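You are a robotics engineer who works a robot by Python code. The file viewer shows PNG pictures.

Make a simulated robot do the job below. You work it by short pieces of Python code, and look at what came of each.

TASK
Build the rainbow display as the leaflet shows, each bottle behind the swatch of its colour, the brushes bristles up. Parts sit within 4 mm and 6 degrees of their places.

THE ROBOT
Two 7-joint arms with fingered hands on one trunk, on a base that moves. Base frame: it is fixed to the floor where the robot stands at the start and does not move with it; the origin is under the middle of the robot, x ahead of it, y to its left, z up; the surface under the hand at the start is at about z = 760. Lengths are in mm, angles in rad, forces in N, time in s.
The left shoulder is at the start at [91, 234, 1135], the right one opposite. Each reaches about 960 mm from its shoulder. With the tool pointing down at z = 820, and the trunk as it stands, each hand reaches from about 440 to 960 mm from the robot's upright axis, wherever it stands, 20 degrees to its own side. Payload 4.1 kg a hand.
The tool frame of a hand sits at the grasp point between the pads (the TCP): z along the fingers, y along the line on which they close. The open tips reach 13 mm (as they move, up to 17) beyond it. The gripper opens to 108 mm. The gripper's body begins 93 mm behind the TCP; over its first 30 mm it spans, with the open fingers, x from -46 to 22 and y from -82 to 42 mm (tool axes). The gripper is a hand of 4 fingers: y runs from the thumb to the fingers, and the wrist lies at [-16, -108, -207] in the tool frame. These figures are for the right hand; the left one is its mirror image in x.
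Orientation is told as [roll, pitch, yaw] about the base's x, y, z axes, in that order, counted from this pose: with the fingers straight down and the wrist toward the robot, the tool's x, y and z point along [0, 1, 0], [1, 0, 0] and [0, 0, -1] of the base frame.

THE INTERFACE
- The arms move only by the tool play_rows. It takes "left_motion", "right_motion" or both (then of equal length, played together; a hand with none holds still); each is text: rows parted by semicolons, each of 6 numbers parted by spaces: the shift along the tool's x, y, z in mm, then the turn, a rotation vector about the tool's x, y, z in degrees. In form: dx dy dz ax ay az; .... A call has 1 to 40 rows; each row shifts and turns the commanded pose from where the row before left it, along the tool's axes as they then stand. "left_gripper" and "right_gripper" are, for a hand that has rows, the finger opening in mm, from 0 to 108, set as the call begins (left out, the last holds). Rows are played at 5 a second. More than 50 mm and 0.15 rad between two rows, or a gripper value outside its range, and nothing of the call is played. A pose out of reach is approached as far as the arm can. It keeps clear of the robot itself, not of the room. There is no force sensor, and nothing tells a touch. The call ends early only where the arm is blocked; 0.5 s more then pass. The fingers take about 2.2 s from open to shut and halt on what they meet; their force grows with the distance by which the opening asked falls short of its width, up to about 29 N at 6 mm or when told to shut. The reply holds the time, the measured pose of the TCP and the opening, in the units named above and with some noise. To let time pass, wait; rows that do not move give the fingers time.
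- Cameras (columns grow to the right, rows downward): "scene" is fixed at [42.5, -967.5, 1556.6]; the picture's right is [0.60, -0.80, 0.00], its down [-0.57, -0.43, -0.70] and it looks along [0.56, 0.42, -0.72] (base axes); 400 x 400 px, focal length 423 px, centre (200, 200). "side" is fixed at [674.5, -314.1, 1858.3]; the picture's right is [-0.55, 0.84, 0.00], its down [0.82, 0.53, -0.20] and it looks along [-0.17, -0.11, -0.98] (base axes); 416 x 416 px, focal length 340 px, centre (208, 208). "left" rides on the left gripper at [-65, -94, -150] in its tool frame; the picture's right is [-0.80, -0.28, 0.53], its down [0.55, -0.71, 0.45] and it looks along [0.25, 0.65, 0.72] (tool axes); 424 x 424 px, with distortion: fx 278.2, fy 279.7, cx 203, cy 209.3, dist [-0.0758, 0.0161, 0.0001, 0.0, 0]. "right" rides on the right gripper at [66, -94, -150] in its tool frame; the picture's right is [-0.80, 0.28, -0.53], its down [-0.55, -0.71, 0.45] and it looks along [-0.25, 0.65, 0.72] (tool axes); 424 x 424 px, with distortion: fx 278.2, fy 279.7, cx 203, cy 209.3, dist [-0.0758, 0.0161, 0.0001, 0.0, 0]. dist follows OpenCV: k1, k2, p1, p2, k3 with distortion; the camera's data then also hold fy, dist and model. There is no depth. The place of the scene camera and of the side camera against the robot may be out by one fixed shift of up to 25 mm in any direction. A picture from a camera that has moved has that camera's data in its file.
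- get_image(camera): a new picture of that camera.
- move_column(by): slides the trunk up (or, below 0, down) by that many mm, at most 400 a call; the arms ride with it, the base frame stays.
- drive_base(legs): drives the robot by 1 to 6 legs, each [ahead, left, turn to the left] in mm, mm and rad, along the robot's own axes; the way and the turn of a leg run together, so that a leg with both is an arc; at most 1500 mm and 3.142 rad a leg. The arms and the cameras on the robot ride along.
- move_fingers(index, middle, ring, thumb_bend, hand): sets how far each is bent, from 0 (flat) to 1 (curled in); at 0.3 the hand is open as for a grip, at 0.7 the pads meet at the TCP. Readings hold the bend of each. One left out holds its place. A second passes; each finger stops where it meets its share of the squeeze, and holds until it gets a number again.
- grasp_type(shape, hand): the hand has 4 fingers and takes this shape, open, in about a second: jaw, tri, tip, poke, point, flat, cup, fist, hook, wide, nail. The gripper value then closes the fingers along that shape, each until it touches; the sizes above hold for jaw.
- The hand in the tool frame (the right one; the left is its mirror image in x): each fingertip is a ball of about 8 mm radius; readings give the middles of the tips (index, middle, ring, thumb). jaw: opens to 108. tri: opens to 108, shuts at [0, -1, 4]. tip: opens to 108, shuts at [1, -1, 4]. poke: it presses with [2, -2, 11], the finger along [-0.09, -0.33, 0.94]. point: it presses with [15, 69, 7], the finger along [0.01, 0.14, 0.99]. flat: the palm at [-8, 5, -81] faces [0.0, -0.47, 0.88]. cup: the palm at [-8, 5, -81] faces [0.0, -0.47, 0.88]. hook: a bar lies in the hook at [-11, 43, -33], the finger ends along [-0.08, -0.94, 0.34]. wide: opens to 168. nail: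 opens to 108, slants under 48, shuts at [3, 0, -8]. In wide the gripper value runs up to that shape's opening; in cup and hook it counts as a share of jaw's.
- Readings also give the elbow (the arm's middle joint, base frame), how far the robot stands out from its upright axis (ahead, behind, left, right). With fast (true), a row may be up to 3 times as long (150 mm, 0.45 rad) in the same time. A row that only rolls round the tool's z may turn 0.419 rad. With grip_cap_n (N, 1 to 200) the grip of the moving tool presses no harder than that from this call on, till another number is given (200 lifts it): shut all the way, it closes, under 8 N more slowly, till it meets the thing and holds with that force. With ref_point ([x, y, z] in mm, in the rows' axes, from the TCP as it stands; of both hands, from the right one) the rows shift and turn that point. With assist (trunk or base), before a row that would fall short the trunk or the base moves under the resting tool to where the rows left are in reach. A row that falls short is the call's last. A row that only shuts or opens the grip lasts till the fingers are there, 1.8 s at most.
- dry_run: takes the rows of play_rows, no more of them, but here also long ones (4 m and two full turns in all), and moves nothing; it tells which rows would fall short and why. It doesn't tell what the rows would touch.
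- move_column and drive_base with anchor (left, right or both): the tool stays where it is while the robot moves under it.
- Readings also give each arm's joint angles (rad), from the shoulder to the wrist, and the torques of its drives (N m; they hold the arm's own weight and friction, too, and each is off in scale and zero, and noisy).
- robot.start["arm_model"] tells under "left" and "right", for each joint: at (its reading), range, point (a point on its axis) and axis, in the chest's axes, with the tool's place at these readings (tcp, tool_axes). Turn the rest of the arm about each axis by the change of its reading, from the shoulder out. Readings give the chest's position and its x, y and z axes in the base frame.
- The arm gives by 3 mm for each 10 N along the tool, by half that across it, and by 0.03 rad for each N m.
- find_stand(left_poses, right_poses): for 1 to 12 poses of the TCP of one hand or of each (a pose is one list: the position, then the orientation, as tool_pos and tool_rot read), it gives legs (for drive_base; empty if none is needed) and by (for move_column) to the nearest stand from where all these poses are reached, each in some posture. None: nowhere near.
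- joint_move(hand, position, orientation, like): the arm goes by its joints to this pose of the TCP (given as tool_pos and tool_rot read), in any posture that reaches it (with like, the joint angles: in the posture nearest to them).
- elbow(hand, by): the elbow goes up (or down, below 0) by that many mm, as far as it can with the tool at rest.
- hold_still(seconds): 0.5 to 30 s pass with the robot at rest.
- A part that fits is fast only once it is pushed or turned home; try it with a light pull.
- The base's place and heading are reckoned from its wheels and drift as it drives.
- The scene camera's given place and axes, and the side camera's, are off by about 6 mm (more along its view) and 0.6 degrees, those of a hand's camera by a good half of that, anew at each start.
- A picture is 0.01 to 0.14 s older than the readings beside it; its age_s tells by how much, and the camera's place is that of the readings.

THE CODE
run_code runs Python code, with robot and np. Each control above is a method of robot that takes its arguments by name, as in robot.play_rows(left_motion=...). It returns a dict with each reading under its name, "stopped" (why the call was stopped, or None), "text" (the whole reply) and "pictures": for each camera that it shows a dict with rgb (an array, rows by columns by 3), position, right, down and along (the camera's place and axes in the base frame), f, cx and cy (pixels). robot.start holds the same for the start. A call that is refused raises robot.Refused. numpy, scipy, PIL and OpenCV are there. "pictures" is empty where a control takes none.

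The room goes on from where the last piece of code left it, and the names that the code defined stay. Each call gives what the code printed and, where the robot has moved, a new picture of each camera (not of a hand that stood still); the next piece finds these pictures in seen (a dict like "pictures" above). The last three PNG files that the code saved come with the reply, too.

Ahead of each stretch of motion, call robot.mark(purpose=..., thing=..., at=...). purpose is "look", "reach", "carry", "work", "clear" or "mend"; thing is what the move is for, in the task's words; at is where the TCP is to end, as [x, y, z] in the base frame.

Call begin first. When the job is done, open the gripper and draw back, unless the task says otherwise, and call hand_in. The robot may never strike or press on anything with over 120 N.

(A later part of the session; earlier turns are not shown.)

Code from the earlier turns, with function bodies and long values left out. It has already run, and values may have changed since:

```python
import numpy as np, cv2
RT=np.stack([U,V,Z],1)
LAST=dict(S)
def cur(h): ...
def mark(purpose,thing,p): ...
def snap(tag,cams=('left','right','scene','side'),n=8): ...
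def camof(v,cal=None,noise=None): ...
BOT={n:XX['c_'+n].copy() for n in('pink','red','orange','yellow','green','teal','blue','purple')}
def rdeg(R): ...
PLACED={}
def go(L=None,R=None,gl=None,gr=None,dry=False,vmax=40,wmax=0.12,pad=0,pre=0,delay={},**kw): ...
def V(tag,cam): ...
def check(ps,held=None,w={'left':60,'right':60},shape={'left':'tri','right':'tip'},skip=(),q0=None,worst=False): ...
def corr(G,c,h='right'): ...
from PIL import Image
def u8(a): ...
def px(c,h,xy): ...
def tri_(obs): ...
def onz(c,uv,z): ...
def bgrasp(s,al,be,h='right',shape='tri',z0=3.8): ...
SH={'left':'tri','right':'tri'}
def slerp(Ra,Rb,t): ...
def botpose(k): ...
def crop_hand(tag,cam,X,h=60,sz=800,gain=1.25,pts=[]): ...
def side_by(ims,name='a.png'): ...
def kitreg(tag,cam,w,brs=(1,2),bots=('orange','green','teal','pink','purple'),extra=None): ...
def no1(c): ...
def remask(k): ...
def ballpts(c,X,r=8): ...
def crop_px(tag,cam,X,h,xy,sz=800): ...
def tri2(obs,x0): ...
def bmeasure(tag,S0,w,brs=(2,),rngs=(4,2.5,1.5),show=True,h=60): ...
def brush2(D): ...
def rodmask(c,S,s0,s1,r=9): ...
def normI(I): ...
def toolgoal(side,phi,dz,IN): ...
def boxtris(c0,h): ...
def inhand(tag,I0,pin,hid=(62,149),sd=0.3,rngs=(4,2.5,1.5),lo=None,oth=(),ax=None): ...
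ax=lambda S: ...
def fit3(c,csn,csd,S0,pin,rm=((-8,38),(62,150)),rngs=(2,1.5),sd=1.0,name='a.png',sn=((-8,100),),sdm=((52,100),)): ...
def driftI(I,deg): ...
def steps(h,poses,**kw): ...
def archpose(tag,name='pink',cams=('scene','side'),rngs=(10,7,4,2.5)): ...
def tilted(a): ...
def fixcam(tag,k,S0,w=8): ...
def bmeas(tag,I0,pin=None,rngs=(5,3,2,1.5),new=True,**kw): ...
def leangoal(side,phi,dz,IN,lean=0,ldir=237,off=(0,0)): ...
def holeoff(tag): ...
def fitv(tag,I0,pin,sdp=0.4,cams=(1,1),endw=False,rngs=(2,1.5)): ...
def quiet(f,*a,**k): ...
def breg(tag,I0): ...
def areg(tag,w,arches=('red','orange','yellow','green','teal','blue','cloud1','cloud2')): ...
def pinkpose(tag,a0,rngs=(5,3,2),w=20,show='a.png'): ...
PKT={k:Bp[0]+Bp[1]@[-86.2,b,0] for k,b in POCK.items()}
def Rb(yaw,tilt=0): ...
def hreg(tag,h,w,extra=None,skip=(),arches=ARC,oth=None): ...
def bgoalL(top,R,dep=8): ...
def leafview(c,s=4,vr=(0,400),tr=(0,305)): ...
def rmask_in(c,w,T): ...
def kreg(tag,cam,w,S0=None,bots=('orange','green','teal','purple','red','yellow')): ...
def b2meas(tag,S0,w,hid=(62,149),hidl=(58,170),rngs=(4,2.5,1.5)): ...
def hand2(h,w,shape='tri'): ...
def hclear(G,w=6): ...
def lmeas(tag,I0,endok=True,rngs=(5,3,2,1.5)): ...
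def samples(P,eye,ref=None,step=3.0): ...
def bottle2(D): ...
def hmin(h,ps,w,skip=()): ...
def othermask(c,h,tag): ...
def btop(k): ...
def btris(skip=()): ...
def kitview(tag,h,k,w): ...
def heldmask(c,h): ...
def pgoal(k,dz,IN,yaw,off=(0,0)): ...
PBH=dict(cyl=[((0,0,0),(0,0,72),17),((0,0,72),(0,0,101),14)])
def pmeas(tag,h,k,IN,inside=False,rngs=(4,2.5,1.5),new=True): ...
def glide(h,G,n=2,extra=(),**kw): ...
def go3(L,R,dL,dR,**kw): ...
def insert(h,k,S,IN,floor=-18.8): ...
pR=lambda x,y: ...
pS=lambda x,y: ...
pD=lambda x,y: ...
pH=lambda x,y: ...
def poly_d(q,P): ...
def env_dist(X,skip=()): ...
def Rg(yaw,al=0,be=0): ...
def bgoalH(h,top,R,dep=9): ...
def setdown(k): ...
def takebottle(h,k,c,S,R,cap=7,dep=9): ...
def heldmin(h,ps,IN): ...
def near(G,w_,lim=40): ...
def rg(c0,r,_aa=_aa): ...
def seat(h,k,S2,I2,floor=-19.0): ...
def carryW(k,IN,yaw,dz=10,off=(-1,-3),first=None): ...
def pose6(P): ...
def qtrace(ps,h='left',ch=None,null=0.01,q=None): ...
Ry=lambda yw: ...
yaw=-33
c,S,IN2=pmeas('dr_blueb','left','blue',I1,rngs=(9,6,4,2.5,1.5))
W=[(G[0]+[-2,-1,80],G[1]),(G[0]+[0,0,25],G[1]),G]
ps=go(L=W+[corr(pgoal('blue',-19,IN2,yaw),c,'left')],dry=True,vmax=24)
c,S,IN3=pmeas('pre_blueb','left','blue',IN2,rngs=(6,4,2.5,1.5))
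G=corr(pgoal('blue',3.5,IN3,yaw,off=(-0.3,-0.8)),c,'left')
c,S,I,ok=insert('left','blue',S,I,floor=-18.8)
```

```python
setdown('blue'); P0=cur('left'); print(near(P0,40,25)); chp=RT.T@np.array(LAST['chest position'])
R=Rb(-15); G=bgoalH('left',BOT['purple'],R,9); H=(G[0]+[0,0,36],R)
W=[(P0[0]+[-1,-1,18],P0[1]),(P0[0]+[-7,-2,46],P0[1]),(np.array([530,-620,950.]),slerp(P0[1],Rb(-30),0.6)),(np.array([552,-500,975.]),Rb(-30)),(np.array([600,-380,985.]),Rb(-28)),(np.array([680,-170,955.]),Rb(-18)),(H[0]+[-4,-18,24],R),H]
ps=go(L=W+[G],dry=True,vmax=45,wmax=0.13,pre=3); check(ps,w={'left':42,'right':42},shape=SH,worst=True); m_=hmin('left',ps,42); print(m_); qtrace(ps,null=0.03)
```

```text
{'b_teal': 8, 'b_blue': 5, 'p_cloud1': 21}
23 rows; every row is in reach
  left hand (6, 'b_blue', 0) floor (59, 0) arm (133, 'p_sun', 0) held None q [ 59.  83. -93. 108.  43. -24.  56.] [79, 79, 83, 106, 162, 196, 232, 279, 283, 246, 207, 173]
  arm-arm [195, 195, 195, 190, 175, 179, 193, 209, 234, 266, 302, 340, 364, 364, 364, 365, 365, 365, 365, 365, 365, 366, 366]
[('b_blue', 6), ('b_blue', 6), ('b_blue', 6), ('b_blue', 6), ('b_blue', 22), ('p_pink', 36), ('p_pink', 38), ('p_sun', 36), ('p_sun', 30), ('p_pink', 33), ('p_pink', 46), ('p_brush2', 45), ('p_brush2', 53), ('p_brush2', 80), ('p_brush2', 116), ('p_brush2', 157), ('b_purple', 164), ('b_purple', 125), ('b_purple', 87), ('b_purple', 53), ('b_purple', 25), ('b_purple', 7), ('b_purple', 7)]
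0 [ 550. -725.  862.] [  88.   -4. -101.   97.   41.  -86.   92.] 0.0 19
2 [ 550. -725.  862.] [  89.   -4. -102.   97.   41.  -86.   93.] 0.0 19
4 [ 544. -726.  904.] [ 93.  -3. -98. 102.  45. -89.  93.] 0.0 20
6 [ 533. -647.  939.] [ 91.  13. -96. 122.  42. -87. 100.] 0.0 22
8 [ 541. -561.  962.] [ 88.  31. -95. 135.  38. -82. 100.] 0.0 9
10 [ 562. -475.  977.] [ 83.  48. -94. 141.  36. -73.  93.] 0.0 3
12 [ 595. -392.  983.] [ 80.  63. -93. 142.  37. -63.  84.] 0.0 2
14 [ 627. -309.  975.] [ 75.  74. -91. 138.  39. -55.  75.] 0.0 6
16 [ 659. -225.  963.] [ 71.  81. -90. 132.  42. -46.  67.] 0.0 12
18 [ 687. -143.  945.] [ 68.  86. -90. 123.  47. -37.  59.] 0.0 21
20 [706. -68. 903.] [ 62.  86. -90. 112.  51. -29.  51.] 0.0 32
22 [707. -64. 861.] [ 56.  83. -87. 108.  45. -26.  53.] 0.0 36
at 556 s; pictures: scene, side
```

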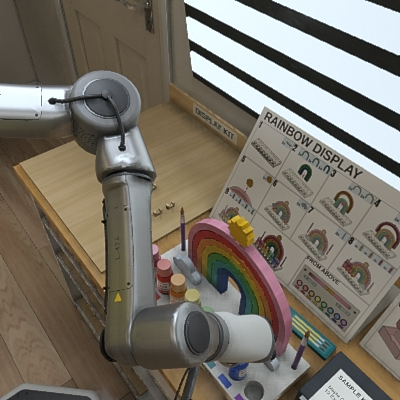

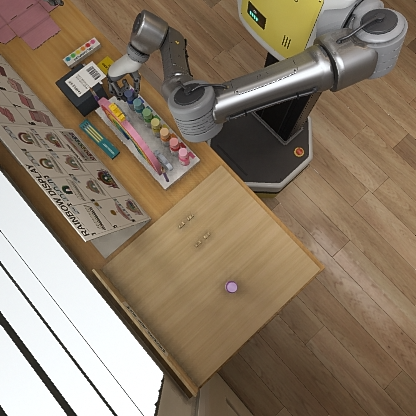

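```python
W=[(P0[0]+[-1,-1,18],P0[1]),(P0[0]+[-7,-2,46],P0[1]),(np.array([528,-620,955.]),slerp(P0[1],Rb(-30),0.6)),(np.array([560,-520,995.]),Rb(-27)),(np.array([650,-400,1005.]),Rb(-24)),(np.array([700,-170,960.]),Rb(-18)),(H[0]+[-1,-18,24],R),H]
ps=go(L=W+[G],dry=True,vmax=45,wmax=0.13,pre=3); check(ps,w={'left':42,'right':42},shape=SH); m_=hmin('left',ps,42); print(m_); qtrace(ps,null=0.03)
assert min(x[1] for x in m_[5:-2])>=22
mark('clear','blue bottle',W[1][0]); go(L=W[:2],gl=42,vmax=25,pre=3)
mark('reach','purple bottle',G[0]); go(L=W[2:],vmax=42,wmax=0.12)
c,S=kitview('hv_purpleb','left','purple',42)
```

```text
24 rows; every row is in reach
  left hand (6, 'b_blue', 0) floor (59, 0) arm (133, 'p_sun', 0) held None q [ 57.  83. -90. 108.  44. -25.  55.] 
  arm-arm [195, 195, 195, 191, 178, 176, 186, 201, 222, 253, 291, 332, 364, 364, 364, 364, 365, 365, 365, 365, 365, 366, 366, 366]
[('b_blue', 6), ('b_blue', 6), ('b_blue', 6), ('b_blue', 6), ('b_blue', 17), ('p_pink', 36), ('p_pink', 39), ('p_sun', 38), ('p_sun', 27), ('p_pink', 30), ('p_pink', 34), ('p_pink', 50), ('p_brush2', 63), ('p_brush2', 77), ('p_brush2', 103), ('p_brush2', 138), ('p_brush2', 177), ('b_purple', 156), ('b_purple', 117), ('b_purple', 79), ('b_purple', 48), ('b_purple', 19), ('b_purple', 7), ('b_purple', 7)]
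0 [ 550. -725.  862.] [  88.   -4. -101.   97.   41.  -86.   92.] 0.0 19
2 [ 550. -725.  862.] [  89.   -4. -102.   97.   41.  -86.   93.] 0.0 19
4 [ 545. -727.  897.] [ 92.  -3. -99. 101.  44. -88.  93.] 0.0 20
6 [ 533. -658.  938.] [ 92.  11. -96. 119.  43. -88.  99.] 0.0 25
8 [ 542. -578.  972.] [ 90.  28. -94. 133.  41. -83. 101.] 0.0 11
10 [ 576. -500.  996.] [ 86.  44. -91. 138.  41. -75.  96.] 0.0 6
12 [ 628. -428. 1002.] [ 84.  56. -90. 136.  43. -67.  86.] 0.0 8
14 [ 661. -347.  995.] [ 79.  66. -89. 133.  45. -59.  77.] 0.0 11
16 [ 680. -261.  978.] [ 74.  76. -88. 129.  46. -50.  68.] 0.0 15
18 [ 698. -175.  959.] [ 69.  82. -87. 123.  49. -42.  59.] 0.0 21
20 [706. -92. 926.] [ 64.  86. -87. 116.  52. -33.  52.] 0.0 28
22 [707. -64. 870.] [ 56.  84. -86. 109.  47. -27.  52.] 0.0 35
23 [707. -64. 861.] [ 54.  83. -85. 108.  46. -27.  52.] 0.0 36
Traceback (most recent call last):
  File "code348", line 3, in <module>
    assert min(x[1] for x in m_[5:-2])>=22
           ^^^^^^^^^^^^^^^^^^^^^^^^^^^^^^^
AssertionError
at 556 s; pictures: scene, side
```

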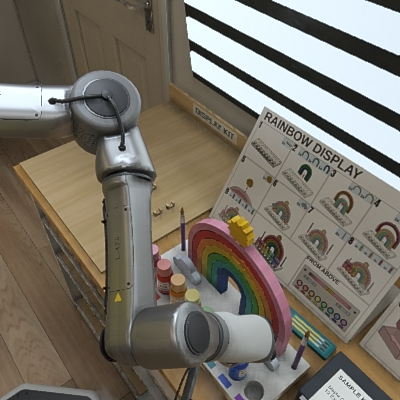

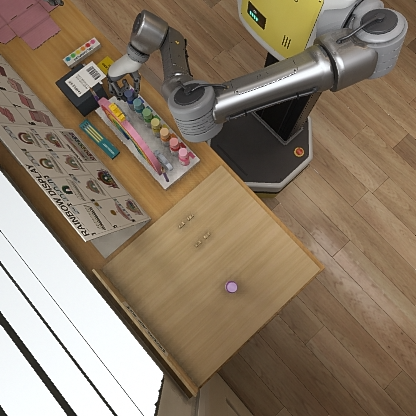

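```python
W=[(P0[0]+[-1,-1,18],P0[1]),(P0[0]+[-7,-2,46],P0[1]),(np.array([520,-615,955.]),slerp(P0[1],Rb(-30),0.55)),(np.array([554,-515,998.]),Rb(-27)),(np.array([650,-400,1008.]),Rb(-24)),(np.array([700,-170,960.]),Rb(-18)),(H[0]+[-1,-18,24],R),H]
ps=go(L=W,dry=True,vmax=42,wmax=0.12,pre=3); m_=hmin('left',ps,42,skip=('purple',)); print(m_)
assert min(x[1] for x in m_[5:])>=28
mark('clear','blue bottle',W[1][0]); go(L=W[:2],gl=42,vmax=25,pre=3)
mark('reach','purple bottle',G[0]); go(L=W[2:],vmax=42,wmax=0.12)
c,S=kitview('hv_purpleb','left','purple',42)
```

```text
24 rows; every row is in reach
[('b_blue', 6), ('b_blue', 6), ('b_blue', 6), ('b_blue', 6), ('b_blue', 22), ('b_blue', 39), ('p_pink', 44), ('p_sun', 46), ('p_sun', 37), ('p_pink', 38), ('p_pink', 42), ('p_pink', 47), ('p_brush2', 64), ('p_brush2', 70), ('p_brush2', 89), ('p_brush2', 116), ('p_brush2', 149), ('leaflet', 183), ('leaflet', 204), ('pane', 227), ('pane', 223), ('pane', 221), ('pane', 219), ('pane', 219)]
left at [ 543.56 -727.02  906.1 ] err [ 0.8   0.03 -1.73] rot err [-0.01  0.05 -0.  ] w 40.1 q [ 92.  -3. -96. 102.  44. -90.  91.] t 558.8
left at [706.52 -63.75 898.8 ] err [-0.78 -0.18  1.6 ] rot err [-0.04  0.25 -0.07] w 40.1 q [ 61.  85. -89. 112.  51. -28.  50.] t 563.8
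  reg left 0 0 [0. 0. 0.] [0. 0. 0.] res nan
  fit n [104] med 0.35 sd [0.13 0.11]
purple [708.61 -64.94 769.2 ] was [707.92 -64.35 870.2 ] true-reading [ 0. -0.  0.]
at 564 s; pictures: scene, left, side, a.png
```

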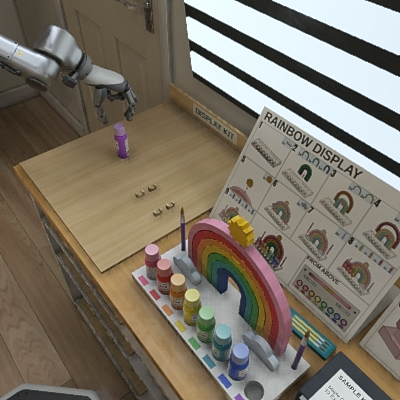

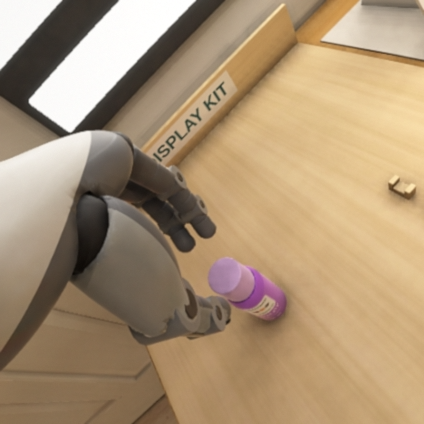

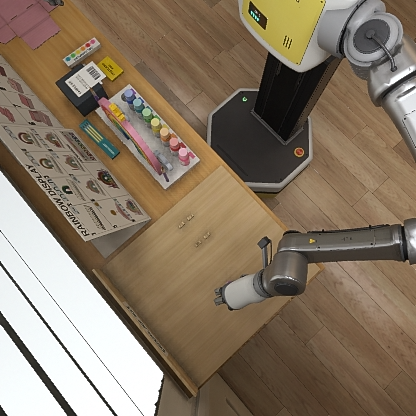

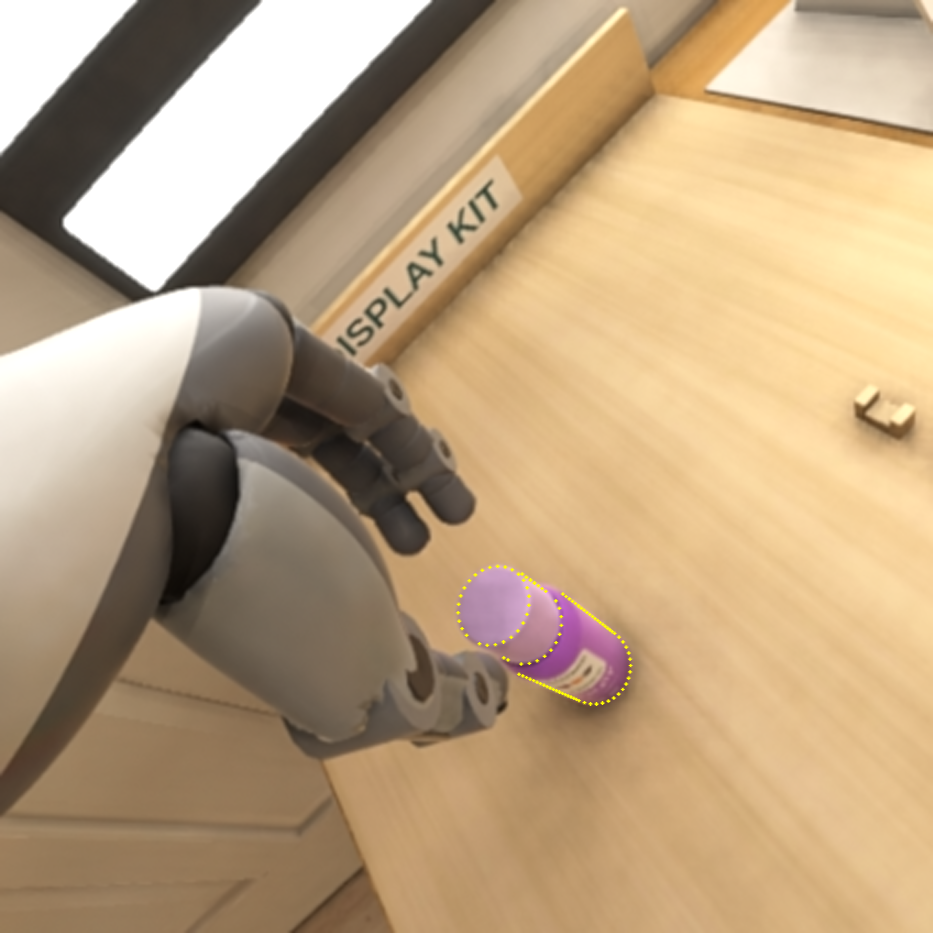

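```python
IN=takebottle('left','purple',c,S,R,cap=7,dep=9)
P0=cur('left'); yaw=-28
G=pgoal('purple',11,IN,yaw,off=(0.5,-2))
W=[(P0[0]+[0,-1,25],P0[1]),(P0[0]+[-5,-50,90],P0[1]),(np.array([680,-270,1030.]),slerp(P0[1],G[1],0.3)),(np.array([635,-400,1058.]),slerp(P0[1],G[1],0.6)),(np.array([550,-510,1035.]),slerp(P0[1],G[1],0.9)),(np.array([520,-615,1005.]),G[1]),(np.array([526,-748,995.]),G[1]),(G[0]+[-6,-5,72],G[1]),(G[0]+[0,0,25],G[1]),G]
ps=go(L=W+[pgoal('purple',-19,IN,yaw)],dry=True,vmax=38,wmax=0.12)
check(ps,held=('left',PBH,IN),w={'left':23,'right':42},shape=SH); print(hmin('left',ps,23)); print(heldmin('left',ps,IN)); print(near(pgoal('purple',-19,IN,yaw),42,30)); qtrace(ps,null=0.03)
```

```text
left at [708.12 -64.06 859.65] err [ 0.13  0.09 -1.55] rot err [ 0.09 -0.36 -0.09] w 40.1 q [ 56.  82. -89. 108.  42. -26.  56.] t 565.0
left w 20.0 tips [[-9.9, 18.5, 5.1], [9.5, 17.2, 4.3], [26.9, -8.4, -61.9], [0.9, -19.0, 3.5]] at [707.94 -63.89 859.41] t 566.3
force [-3.48  0.15  2.44]
  reg left 0 0 [0. 0. 0.] [0. 0. 0.] res nan
  fit n [78] med 0.28 sd [0.22 0.17 0.25 0.28]
moved [-0.34  0.41  0.  ] [ 0.33 -0.26 -0.  ] in hand: foot [-0.82  0.01 90.22] grip [-1.15  0.25  2.22]
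27 rows; every row is in reach
  left hand (13, 'b_blue', 26) floor (59, 26) arm (120, 'p_sun', 26) held (10, 'b_blue', 26) q [ 84.  -1. -98.  96.  37. -73. 102.] 
  arm-arm [366, 366, 366, 365, 365, 365, 365, 365, 364, 364, 364, 364, 356, 321, 286, 254, 227, 204, 186, 178, 175, 168, 174, 190, 209, 221, 225]
[('kitback', 217), ('pane', 223), ('pane', 225), ('pane', 229), ('pane', 234), ('leaflet', 231), ('leaflet', 216), ('p_brush2', 194), ('p_brush2', 169), ('p_brush2', 146), ('p_brush2', 129), ('p_brush2', 117), ('p_brush2', 111), ('p_pink', 93), ('p_pink', 81), ('p_sun', 73), ('p_sun', 52), ('p_sun', 45), ('p_sun', 47), ('p_sun', 48), ('p_sun', 61), ('p_pink', 80), ('p_brush1', 71), ('p_brush1', 46), ('p_brush1', 28), ('b_blue', 14), ('b_blue', 13)]
[('kitback', 246), ('kitback', 247), ('kitback', 249), ('kitback', 254), ('leaflet', 241), ('leaflet', 218), ('leaflet', 199), ('p_brush2', 174), ('p_brush2', 139), ('p_brush2', 104), ('p_brush2', 72), ('p_brush2', 46), ('p_brush2', 34), ('p_brush2', 37), ('p_pink', 48), ('p_pink', 61), ('b_orange', 62), ('b_yellow', 52), ('b_green', 45), ('b_teal', 41), ('b_teal', 38), ('b_blue', 35), ('b_blue', 18), ('b_blue', 19), ('b_blue', 12), ('b_blue', 11), ('b_blue', 10)]
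{'b_blue': 14, 'p_red': 27, 'p_pink': 22, 'p_brush1': 24}
0 [708. -64. 871.] [ 57.  84. -88. 109.  45. -26.  54.] 0.0 35
2 [704. -99. 929.] [ 62.  86. -85. 117.  50. -34.  53.] 0.0 27
4 [ 696. -159.  973.] [ 66.  84. -82. 124.  51. -44.  57.] 0.0 20
6 [ 686. -226. 1007.] [ 70.  80. -79. 129.  53. -53.  62.] 0.0 15
8 [ 671. -294. 1034.] [ 74.  74. -77. 133.  53. -61.  68.] 0.0 11
10 [ 647. -364. 1050.] [ 78.  65. -76. 136.  53. -69.  75.] 0.0 8
12 [ 612. -429. 1052.] [ 81.  56. -77. 139.  52. -76.  83.] 0.0 5
14 [ 567. -489. 1039.] [ 84.  46. -80. 142.  48. -82.  92.] 0.0 2
16 [ 537. -555. 1022.] [ 87.  35. -84. 139.  46. -86.  99.] 0.0 5
18 [ 522. -627. 1005.] [ 90.  23. -86. 131.  46. -86. 104.] 0.0 13
20 [ 524. -702.  998.] [ 94.  13. -87. 119.  48. -83. 104.] 0.0 25
22 [ 535. -766.  973.] [ 95.   4. -89. 106.  48. -78. 102.] 0.0 27
24 [ 547. -772.  903.] [ 89.   0. -95.  99.  42. -74. 102.] 0.0 23
26 [ 546. -770.  859.] [ 84.  -1. -98.  96.  37. -73. 102.] 0.0 22
at 566 s; pictures: scene, left, side, a.png
```

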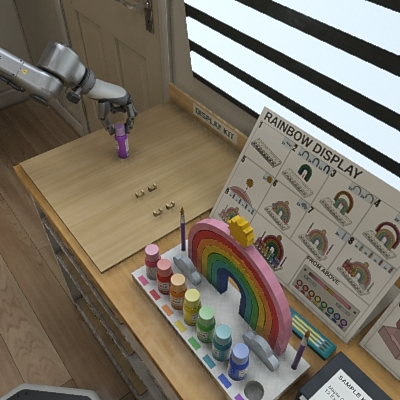

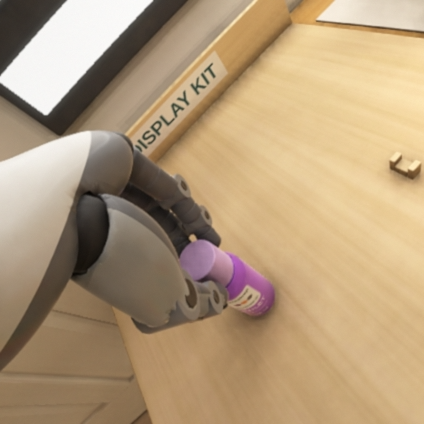

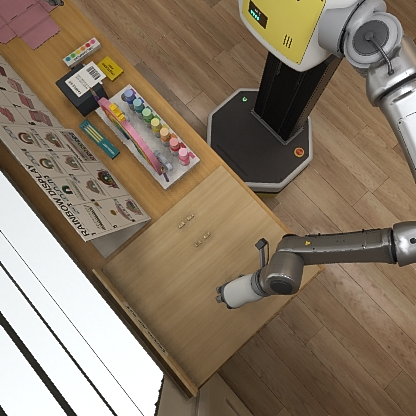

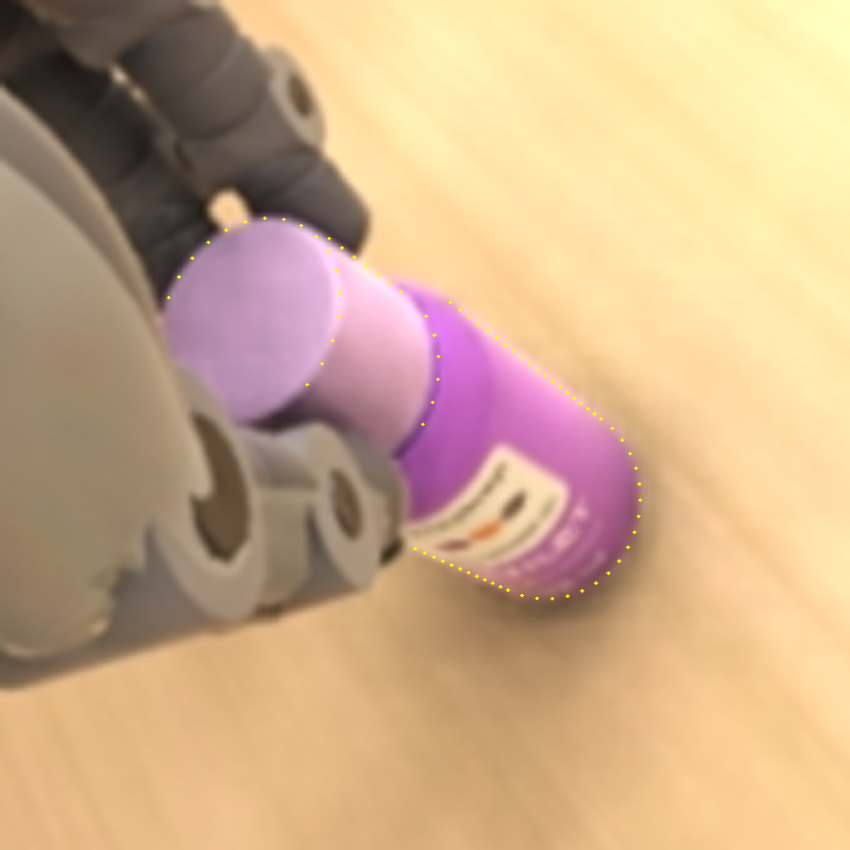

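```python
W[3]=(np.array([645,-410,1064.]),W[3][1]); W[4]=(np.array([564,-522,1046.]),W[4][1]); W[5]=(np.array([523,-620,1010.]),W[5][1])
ps=go(L=W,dry=True,vmax=36,wmax=0.12); m1=hmin('left',ps,23); m2=heldmin('left',ps,IN); print(m1[10:]); print(m2[10:])
assert min(x[1] for x in m1[:-2])>=30 and min(x[1] for x in m2[:-6])>=28
mark('carry','purple bottle',pgoal('purple',-19,IN,yaw)[0]); go(L=W,vmax=36,wmax=0.12)
c,S,IN2=pmeas('pre_purpleb','left','purple',IN,rngs=(9,6,4,2.5,1.5))
```

```text
28 rows; every row is in reach
[('p_brush2', 143), ('p_brush2', 130), ('p_brush2', 123), ('p_pink', 116), ('p_pink', 94), ('p_pink', 80), ('p_sun', 65), ('p_sun', 49), ('p_sun', 41), ('p_sun', 45), ('p_sun', 47), ('p_sun', 56), ('p_sun', 76), ('p_pink', 77), ('p_brush1', 57), ('p_brush1', 37), ('b_blue', 25), ('b_blue', 20)]
[('p_brush2', 96), ('p_brush2', 67), ('p_brush2', 46), ('p_brush2', 40), ('p_brush2', 39), ('p_pink', 34), ('p_pink', 45), ('p_pink', 59), ('b_yellow', 62), ('b_green', 52), ('b_green', 46), ('b_teal', 42), ('b_blue', 38), ('b_blue', 26), ('b_blue', 19), ('b_blue', 14), ('b_blue', 12), ('b_blue', 12)]
left at [ 548.6  -772.62  889.63] err [ 1.76 -1.03  0.5 ] rot err [ 0.02 -0.05  0.09] w 19.4 q [ 87.  -1. -95.  98.  39. -74. 101.] t 572.4
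purple foot rel pocket [-0.5  -3.31 10.42] tilt [ 0.72 -0.77] | in hand foot [-0.78 -1.35 89.73] change [ 0.04 -1.36 -0.49] n [79, 66, 58] true-reading [-1.7  -1.04 -1.56]
at 572 s; pictures: scene, left, side, a.png
```

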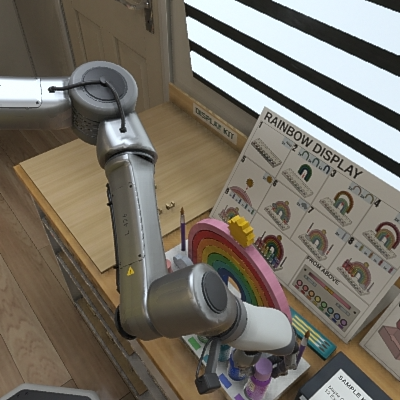

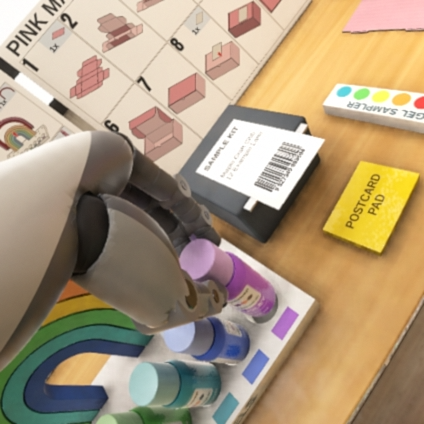

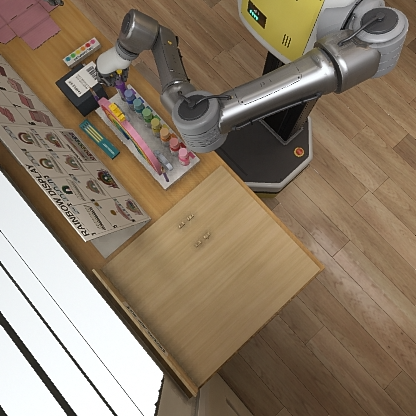

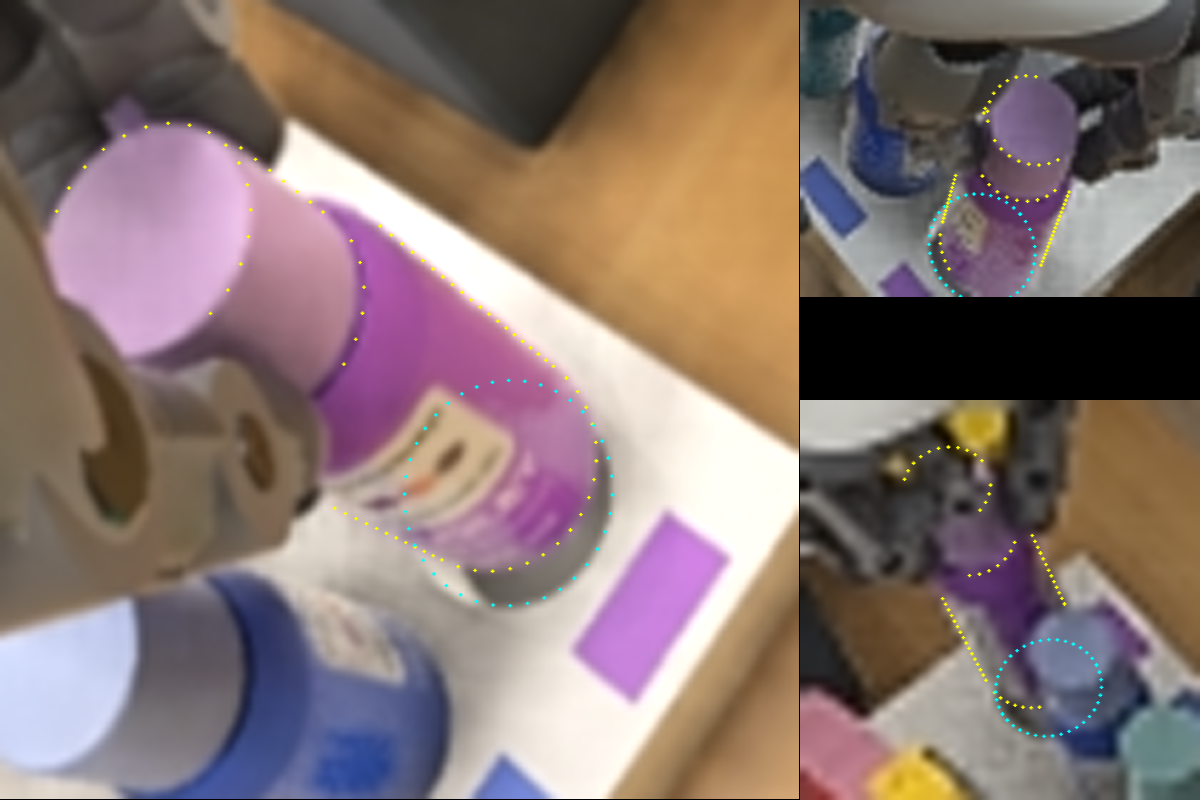

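```python
G=corr(pgoal('purple',3.8,IN2,yaw,off=(-0.2,-0.5)),c,'left'); print(G[0]-cur('left')[0])
glide('left',G)
c,S,I=pmeas('al_purpleb','left','purple',IN2,rngs=(3,2,1.5))
```

```text
[-0.85  4.05 -6.61]
left at [ 547.07 -767.36  883.8 ] w 19.4 tips [[-9.8, 18.4, 4.2], [10.7, 16.3, 4.8], [27.4, -4.8, -69.6], [0.9, -19.0, 3.5]] t 574.1 None
purple foot rel pocket [1.57 3.03 4.53] tilt [-0.29 -1.17] | in hand foot [ 1.27 -0.94 90.67] change [2.06 0.41 0.93] n [79, 67, 59] true-reading [-0.2  -0.71 -0.68]
at 574 s; pictures: scene, left, side, a.png
```

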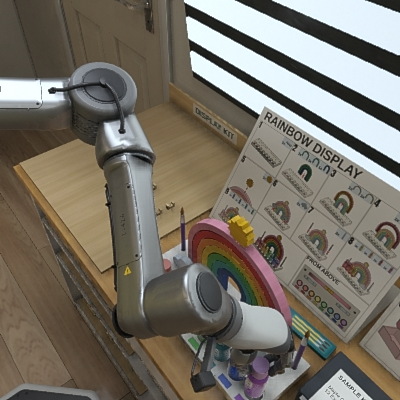

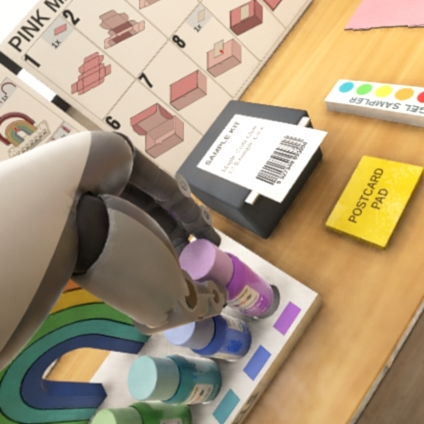

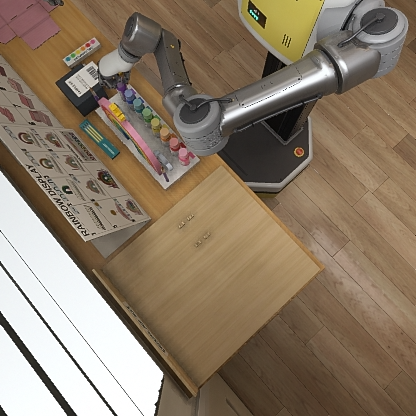

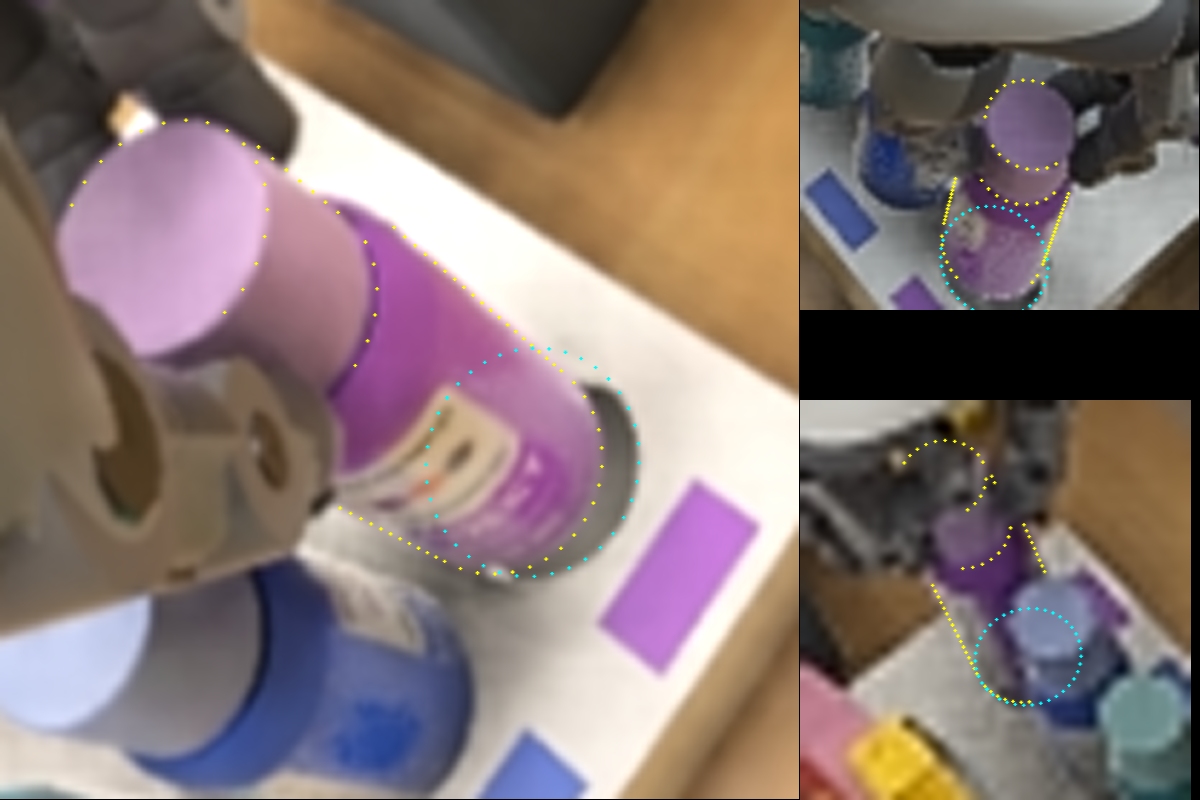

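```python
c,S,I=pmeas('al2_purpleb','left','purple',I,rngs=(3,2,1.5))
```

```text
purple foot rel pocket [1.6  3.04 4.38] tilt [-0.25 -1.18] | in hand foot [ 1.3  -0.91 90.82] change [0.03 0.03 0.15] n [79, 67, 59] true-reading [-0.2  -0.71 -0.68]
at 574 s; pictures: a.png
```

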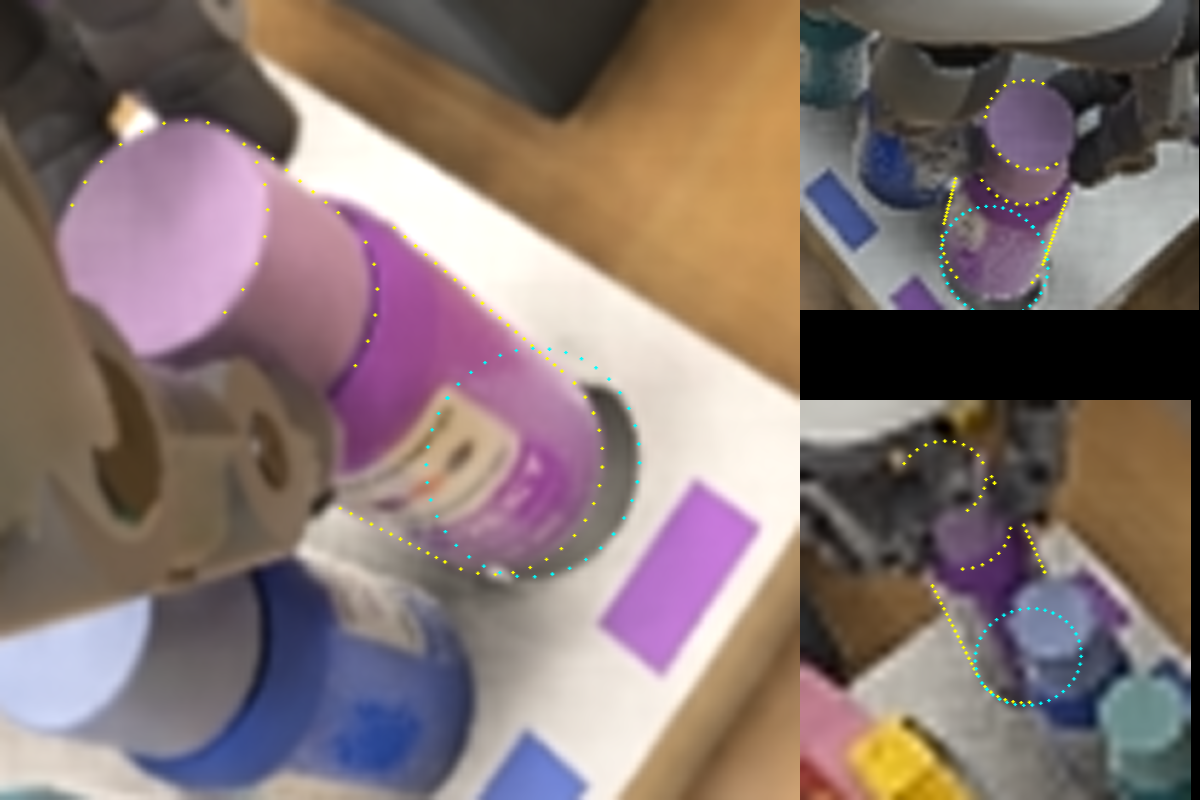

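```python
Sx=(PKT['purple']+[1.0,2.2,4.4],S[1])
c,S,I,ok=insert('left','purple',Sx,I,floor=-18.8); print(ok)
```

```text
left at [ 547.75 -769.69  874.34] w 19.3 tips [[-9.9, 18.5, 5.2], [10.7, 16.3, 4.8], [27.4, -4.8, -69.6], [0.9, -19.0, 3.5]] tq [20.99, 1.0, 7.06, 0.86, -1.21, -0.14, 0.11] t 575.2
force [ 0.44 -0.58  0.34]
purple foot rel pocket [ 0.24  1.85 -4.74] tilt [ 0.44 -1.95] | in hand foot [ 0.95 -2.17 90.25] change [-0.35 -1.25 -0.57] n [62, 61, 48] true-reading [-0.85 -0.21 -0.9 ]
cap offset [ 0.91 -1.15]
left at [ 545.56 -767.49  860.08] w 19.6 tips [[-9.9, 18.5, 5.2], [10.7, 16.3, 4.8], [27.4, -4.8, -69.6], [0.9, -19.0, 3.5]] tq [21.38, 0.89, 7.23, 0.65, -1.24, -0.2, 0.06] t 576.3
force [ 0.45 -0.76 -0.24]
purple foot rel pocket [  0.46   2.21 -18.36] tilt [-0.32 -1.47] | in hand foot [ 1.18 -0.92 90.19] change [ 0.23  1.24 -0.05] n [53, 58, 35] true-reading [ 0.38 -1.32 -0.33]
True
at 576 s; pictures: scene, left, side, a.png
```

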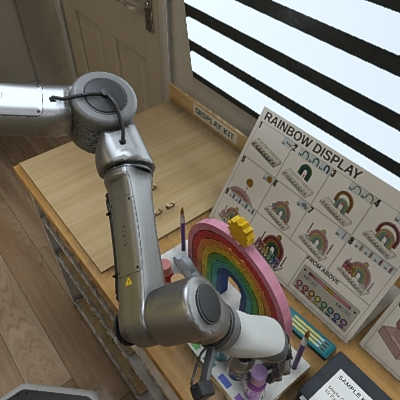

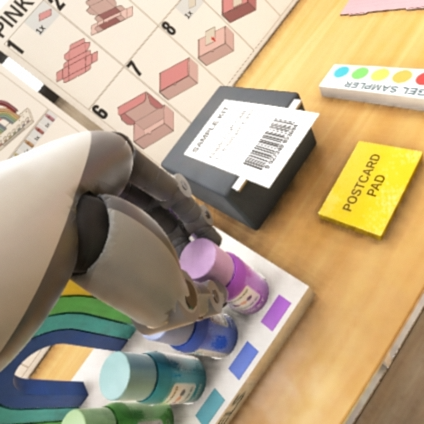

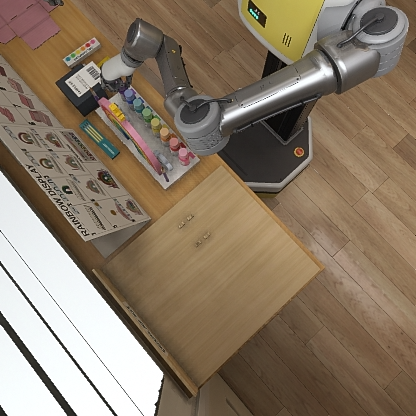

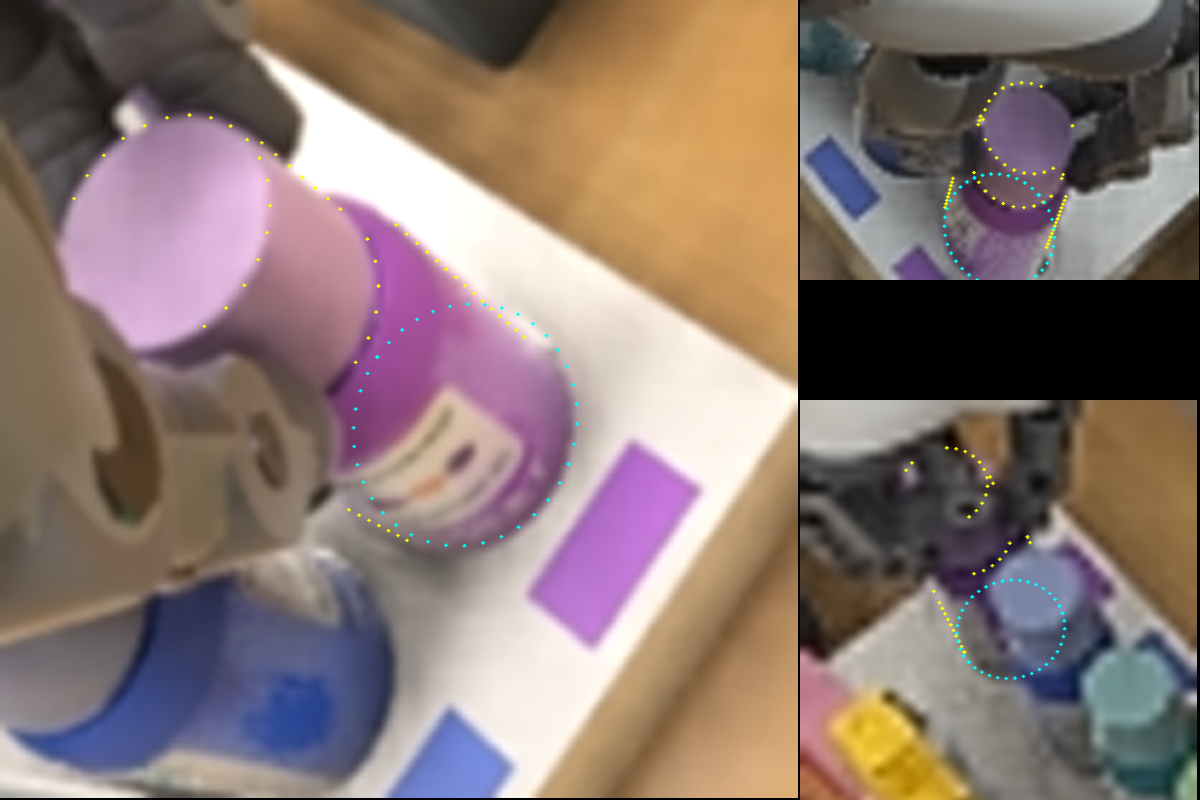

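```python
setdown('purple'); P0=cur('left'); print(near(P0,42,26))
E=(np.array([575,-230,1010.]),Rb(-65))
W=[(P0[0]+[-1,0,18],P0[1]),(P0[0]+[-9,0,46],P0[1]),(np.array([518,-630,960.]),Rb(-28)),(np.array([556,-515,1002.]),Rb(-28)),(np.array([630,-400,1015.]),Rb(-40)),E]
ps=go(L=W,dry=True,vmax=42,wmax=0.12,pre=3); check(ps,w={'left':42,'right':42},shape=SH); m_=hmin('left',ps,42); print(m_); qtrace(ps,null=0.03)
assert min(x[1] for x in m_[5:])>=25
mark('clear','purple bottle',E[0]); go(L=W[:2],gl=42,vmax=25,pre=3); go(L=W[2:],vmax=42,wmax=0.12)
snap('final',('left','right','scene','side'))
```

```text
{'b_blue': 13, 'b_purple': 6, 'p_pink': 22, 'p_brush1': 25}
20 rows; every row is in reach
  left hand (5, 'b_purple', 3) floor (60, 0) arm (121, 'p_sun', 0) held None q [ 88.  92. -96. 137.  97. -33.  -7.] 
  arm-arm [223, 223, 223, 218, 201, 197, 195, 195, 204, 224, 251, 286, 328, 364, 364, 364, 364, 363, 363, 363]
[('b_purple', 6), ('b_purple', 6), ('b_purple', 6), ('b_purple', 5), ('b_purple', 24), ('p_pink', 37), ('p_pink', 42), ('p_pink', 45), ('p_sun', 41), ('p_sun', 31), ('p_pink', 38), ('p_pink', 45), ('p_pink', 56), ('p_brush2', 71), ('p_brush2', 77), ('p_brush2', 95), ('p_brush2', 123), ('p_brush2', 157), ('p_brush2', 188), ('p_brush2', 199)]
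0 [ 546. -767.  860.] [ 83.  -1. -98.  97.  36. -74. 102.] 0.0 22
2 [ 546. -767.  860.] [ 82.  -1. -97.  97.  35. -74. 101.] 0.0 22
4 [ 537. -765.  904.] [ 84.   1. -92. 102.  38. -79. 100.] 0.0 24
6 [ 526. -690.  937.] [ 85.  12. -91. 118.  39. -84. 103.] 0.0 26
8 [ 525. -613.  966.] [ 86.  23. -90. 131.  40. -85. 103.] 0.0 13
10 [ 549. -538.  993.] [ 85.  37. -89. 138.  41. -80.  98.] 0.0 6
12 [ 588. -466. 1008.] [ 83.  52. -88. 139.  43. -68.  83.] 0.0 5
14 [ 620. -394. 1014.] [ 82.  65. -87. 137.  51. -53.  63.] 0.0 7
16 [ 602. -315. 1012.] [ 81.  79. -89. 139.  65. -40.  36.] 0.0 5
18 [ 579. -241. 1010.] [ 83.  91. -90. 138.  91. -34.  -0.] 0.0 6
19 [ 575. -230. 1010.] [ 82.  92. -89. 137.  96. -35.  -7.] 0.0 7
left at [ 537.31 -768.81  906.78] err [ 0.75 -1.32  0.69] rot err [-0.01  0.05  0.08] w 40.1 q [ 87.  -0. -94. 101.  39. -77. 103.] t 579.2
left at [ 575.   -229.82 1005.56] err [-0.    0.18 -4.44] rot err [-0.43 -0.31  0.48] w 40.1 q [  94.   91. -105.  138.   94.  -28.   -5.] t 583.4
at 583 s; pictures: scene, left, side
```

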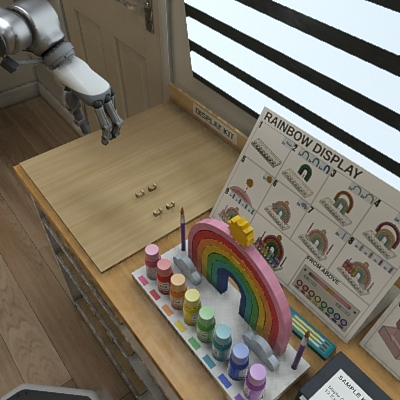

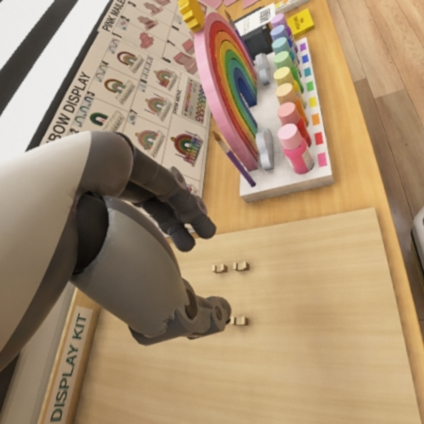

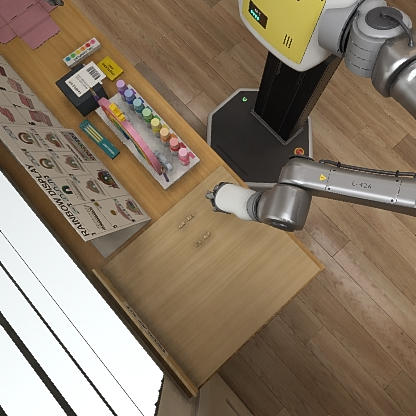

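```python
def raw(tag,n):
    a_=V(tag,n)['rgb'] if 'rgb' in V(tag,n) else camof(V(tag,n))['rgb']
    return Image.fromarray(np.clip(a_*(255 if a_.max()<=1.5 else 1),0,255).astype(np.uint8))
raw('final','scene').crop((120,190,330,400)).resize((1050,1050),Image.LANCZOS).save('a.png')
im=Image.new('RGB',(1500,1000)); im.paste(raw('final','left').crop((170,0,345,210)).resize((833,1000),Image.LANCZOS),(0,0)); im.paste(raw('final','side').crop((88,70,208,200)).resize((660,715),Image.LANCZOS),(840,0)); im.save('b.png')
print({k:(v[1][0].round(1).tolist(),rdeg(v[1][1]).round(1).tolist()) for k,v in PLACED.items()})
```

```text
{'blue': ([632.9, -616.3, 849.8], [-0.2, -90.0, -0.3]), 'teal': ([632.5, -617.5, 849.8], [-0.8, -90.0, -0.9]), 'green': ([632.1, -617.0, 849.8], [-0.2, -90.0, -0.3]), 'yellow': ([632.5, -617.6, 849.8], [-0.4, -90.0, -0.5]), 'orange': ([632.7, -617.5, 849.8], [0.1, -90.0, -0.0]), 'red': ([633.1, -617.8, 849.8], [-0.1, -90.0, -0.2]), 'pink': ([632.8, -616.9, 849.8], [-0.2, -90.0, -0.3]), 'sun': ([632.8, -617.6, 1008.7], [-0.6, -90.1, -1.0]), 'cloud1': ([600.1, -728.7, 788.0], [0.3, -90.4, -0.5]), 'cloud2': ([602.3, -504.8, 788.1], [0.6, -90.6, -0.5]), 'brush1': ([632.9, -784.9, 768.6], [0.1, -90.4, -0.1]), 'brush2': ([633.7, -448.9, 768.6], [-0.0, -90.0, -0.0])}
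at 583 s; pictures: a.png, b.png
```

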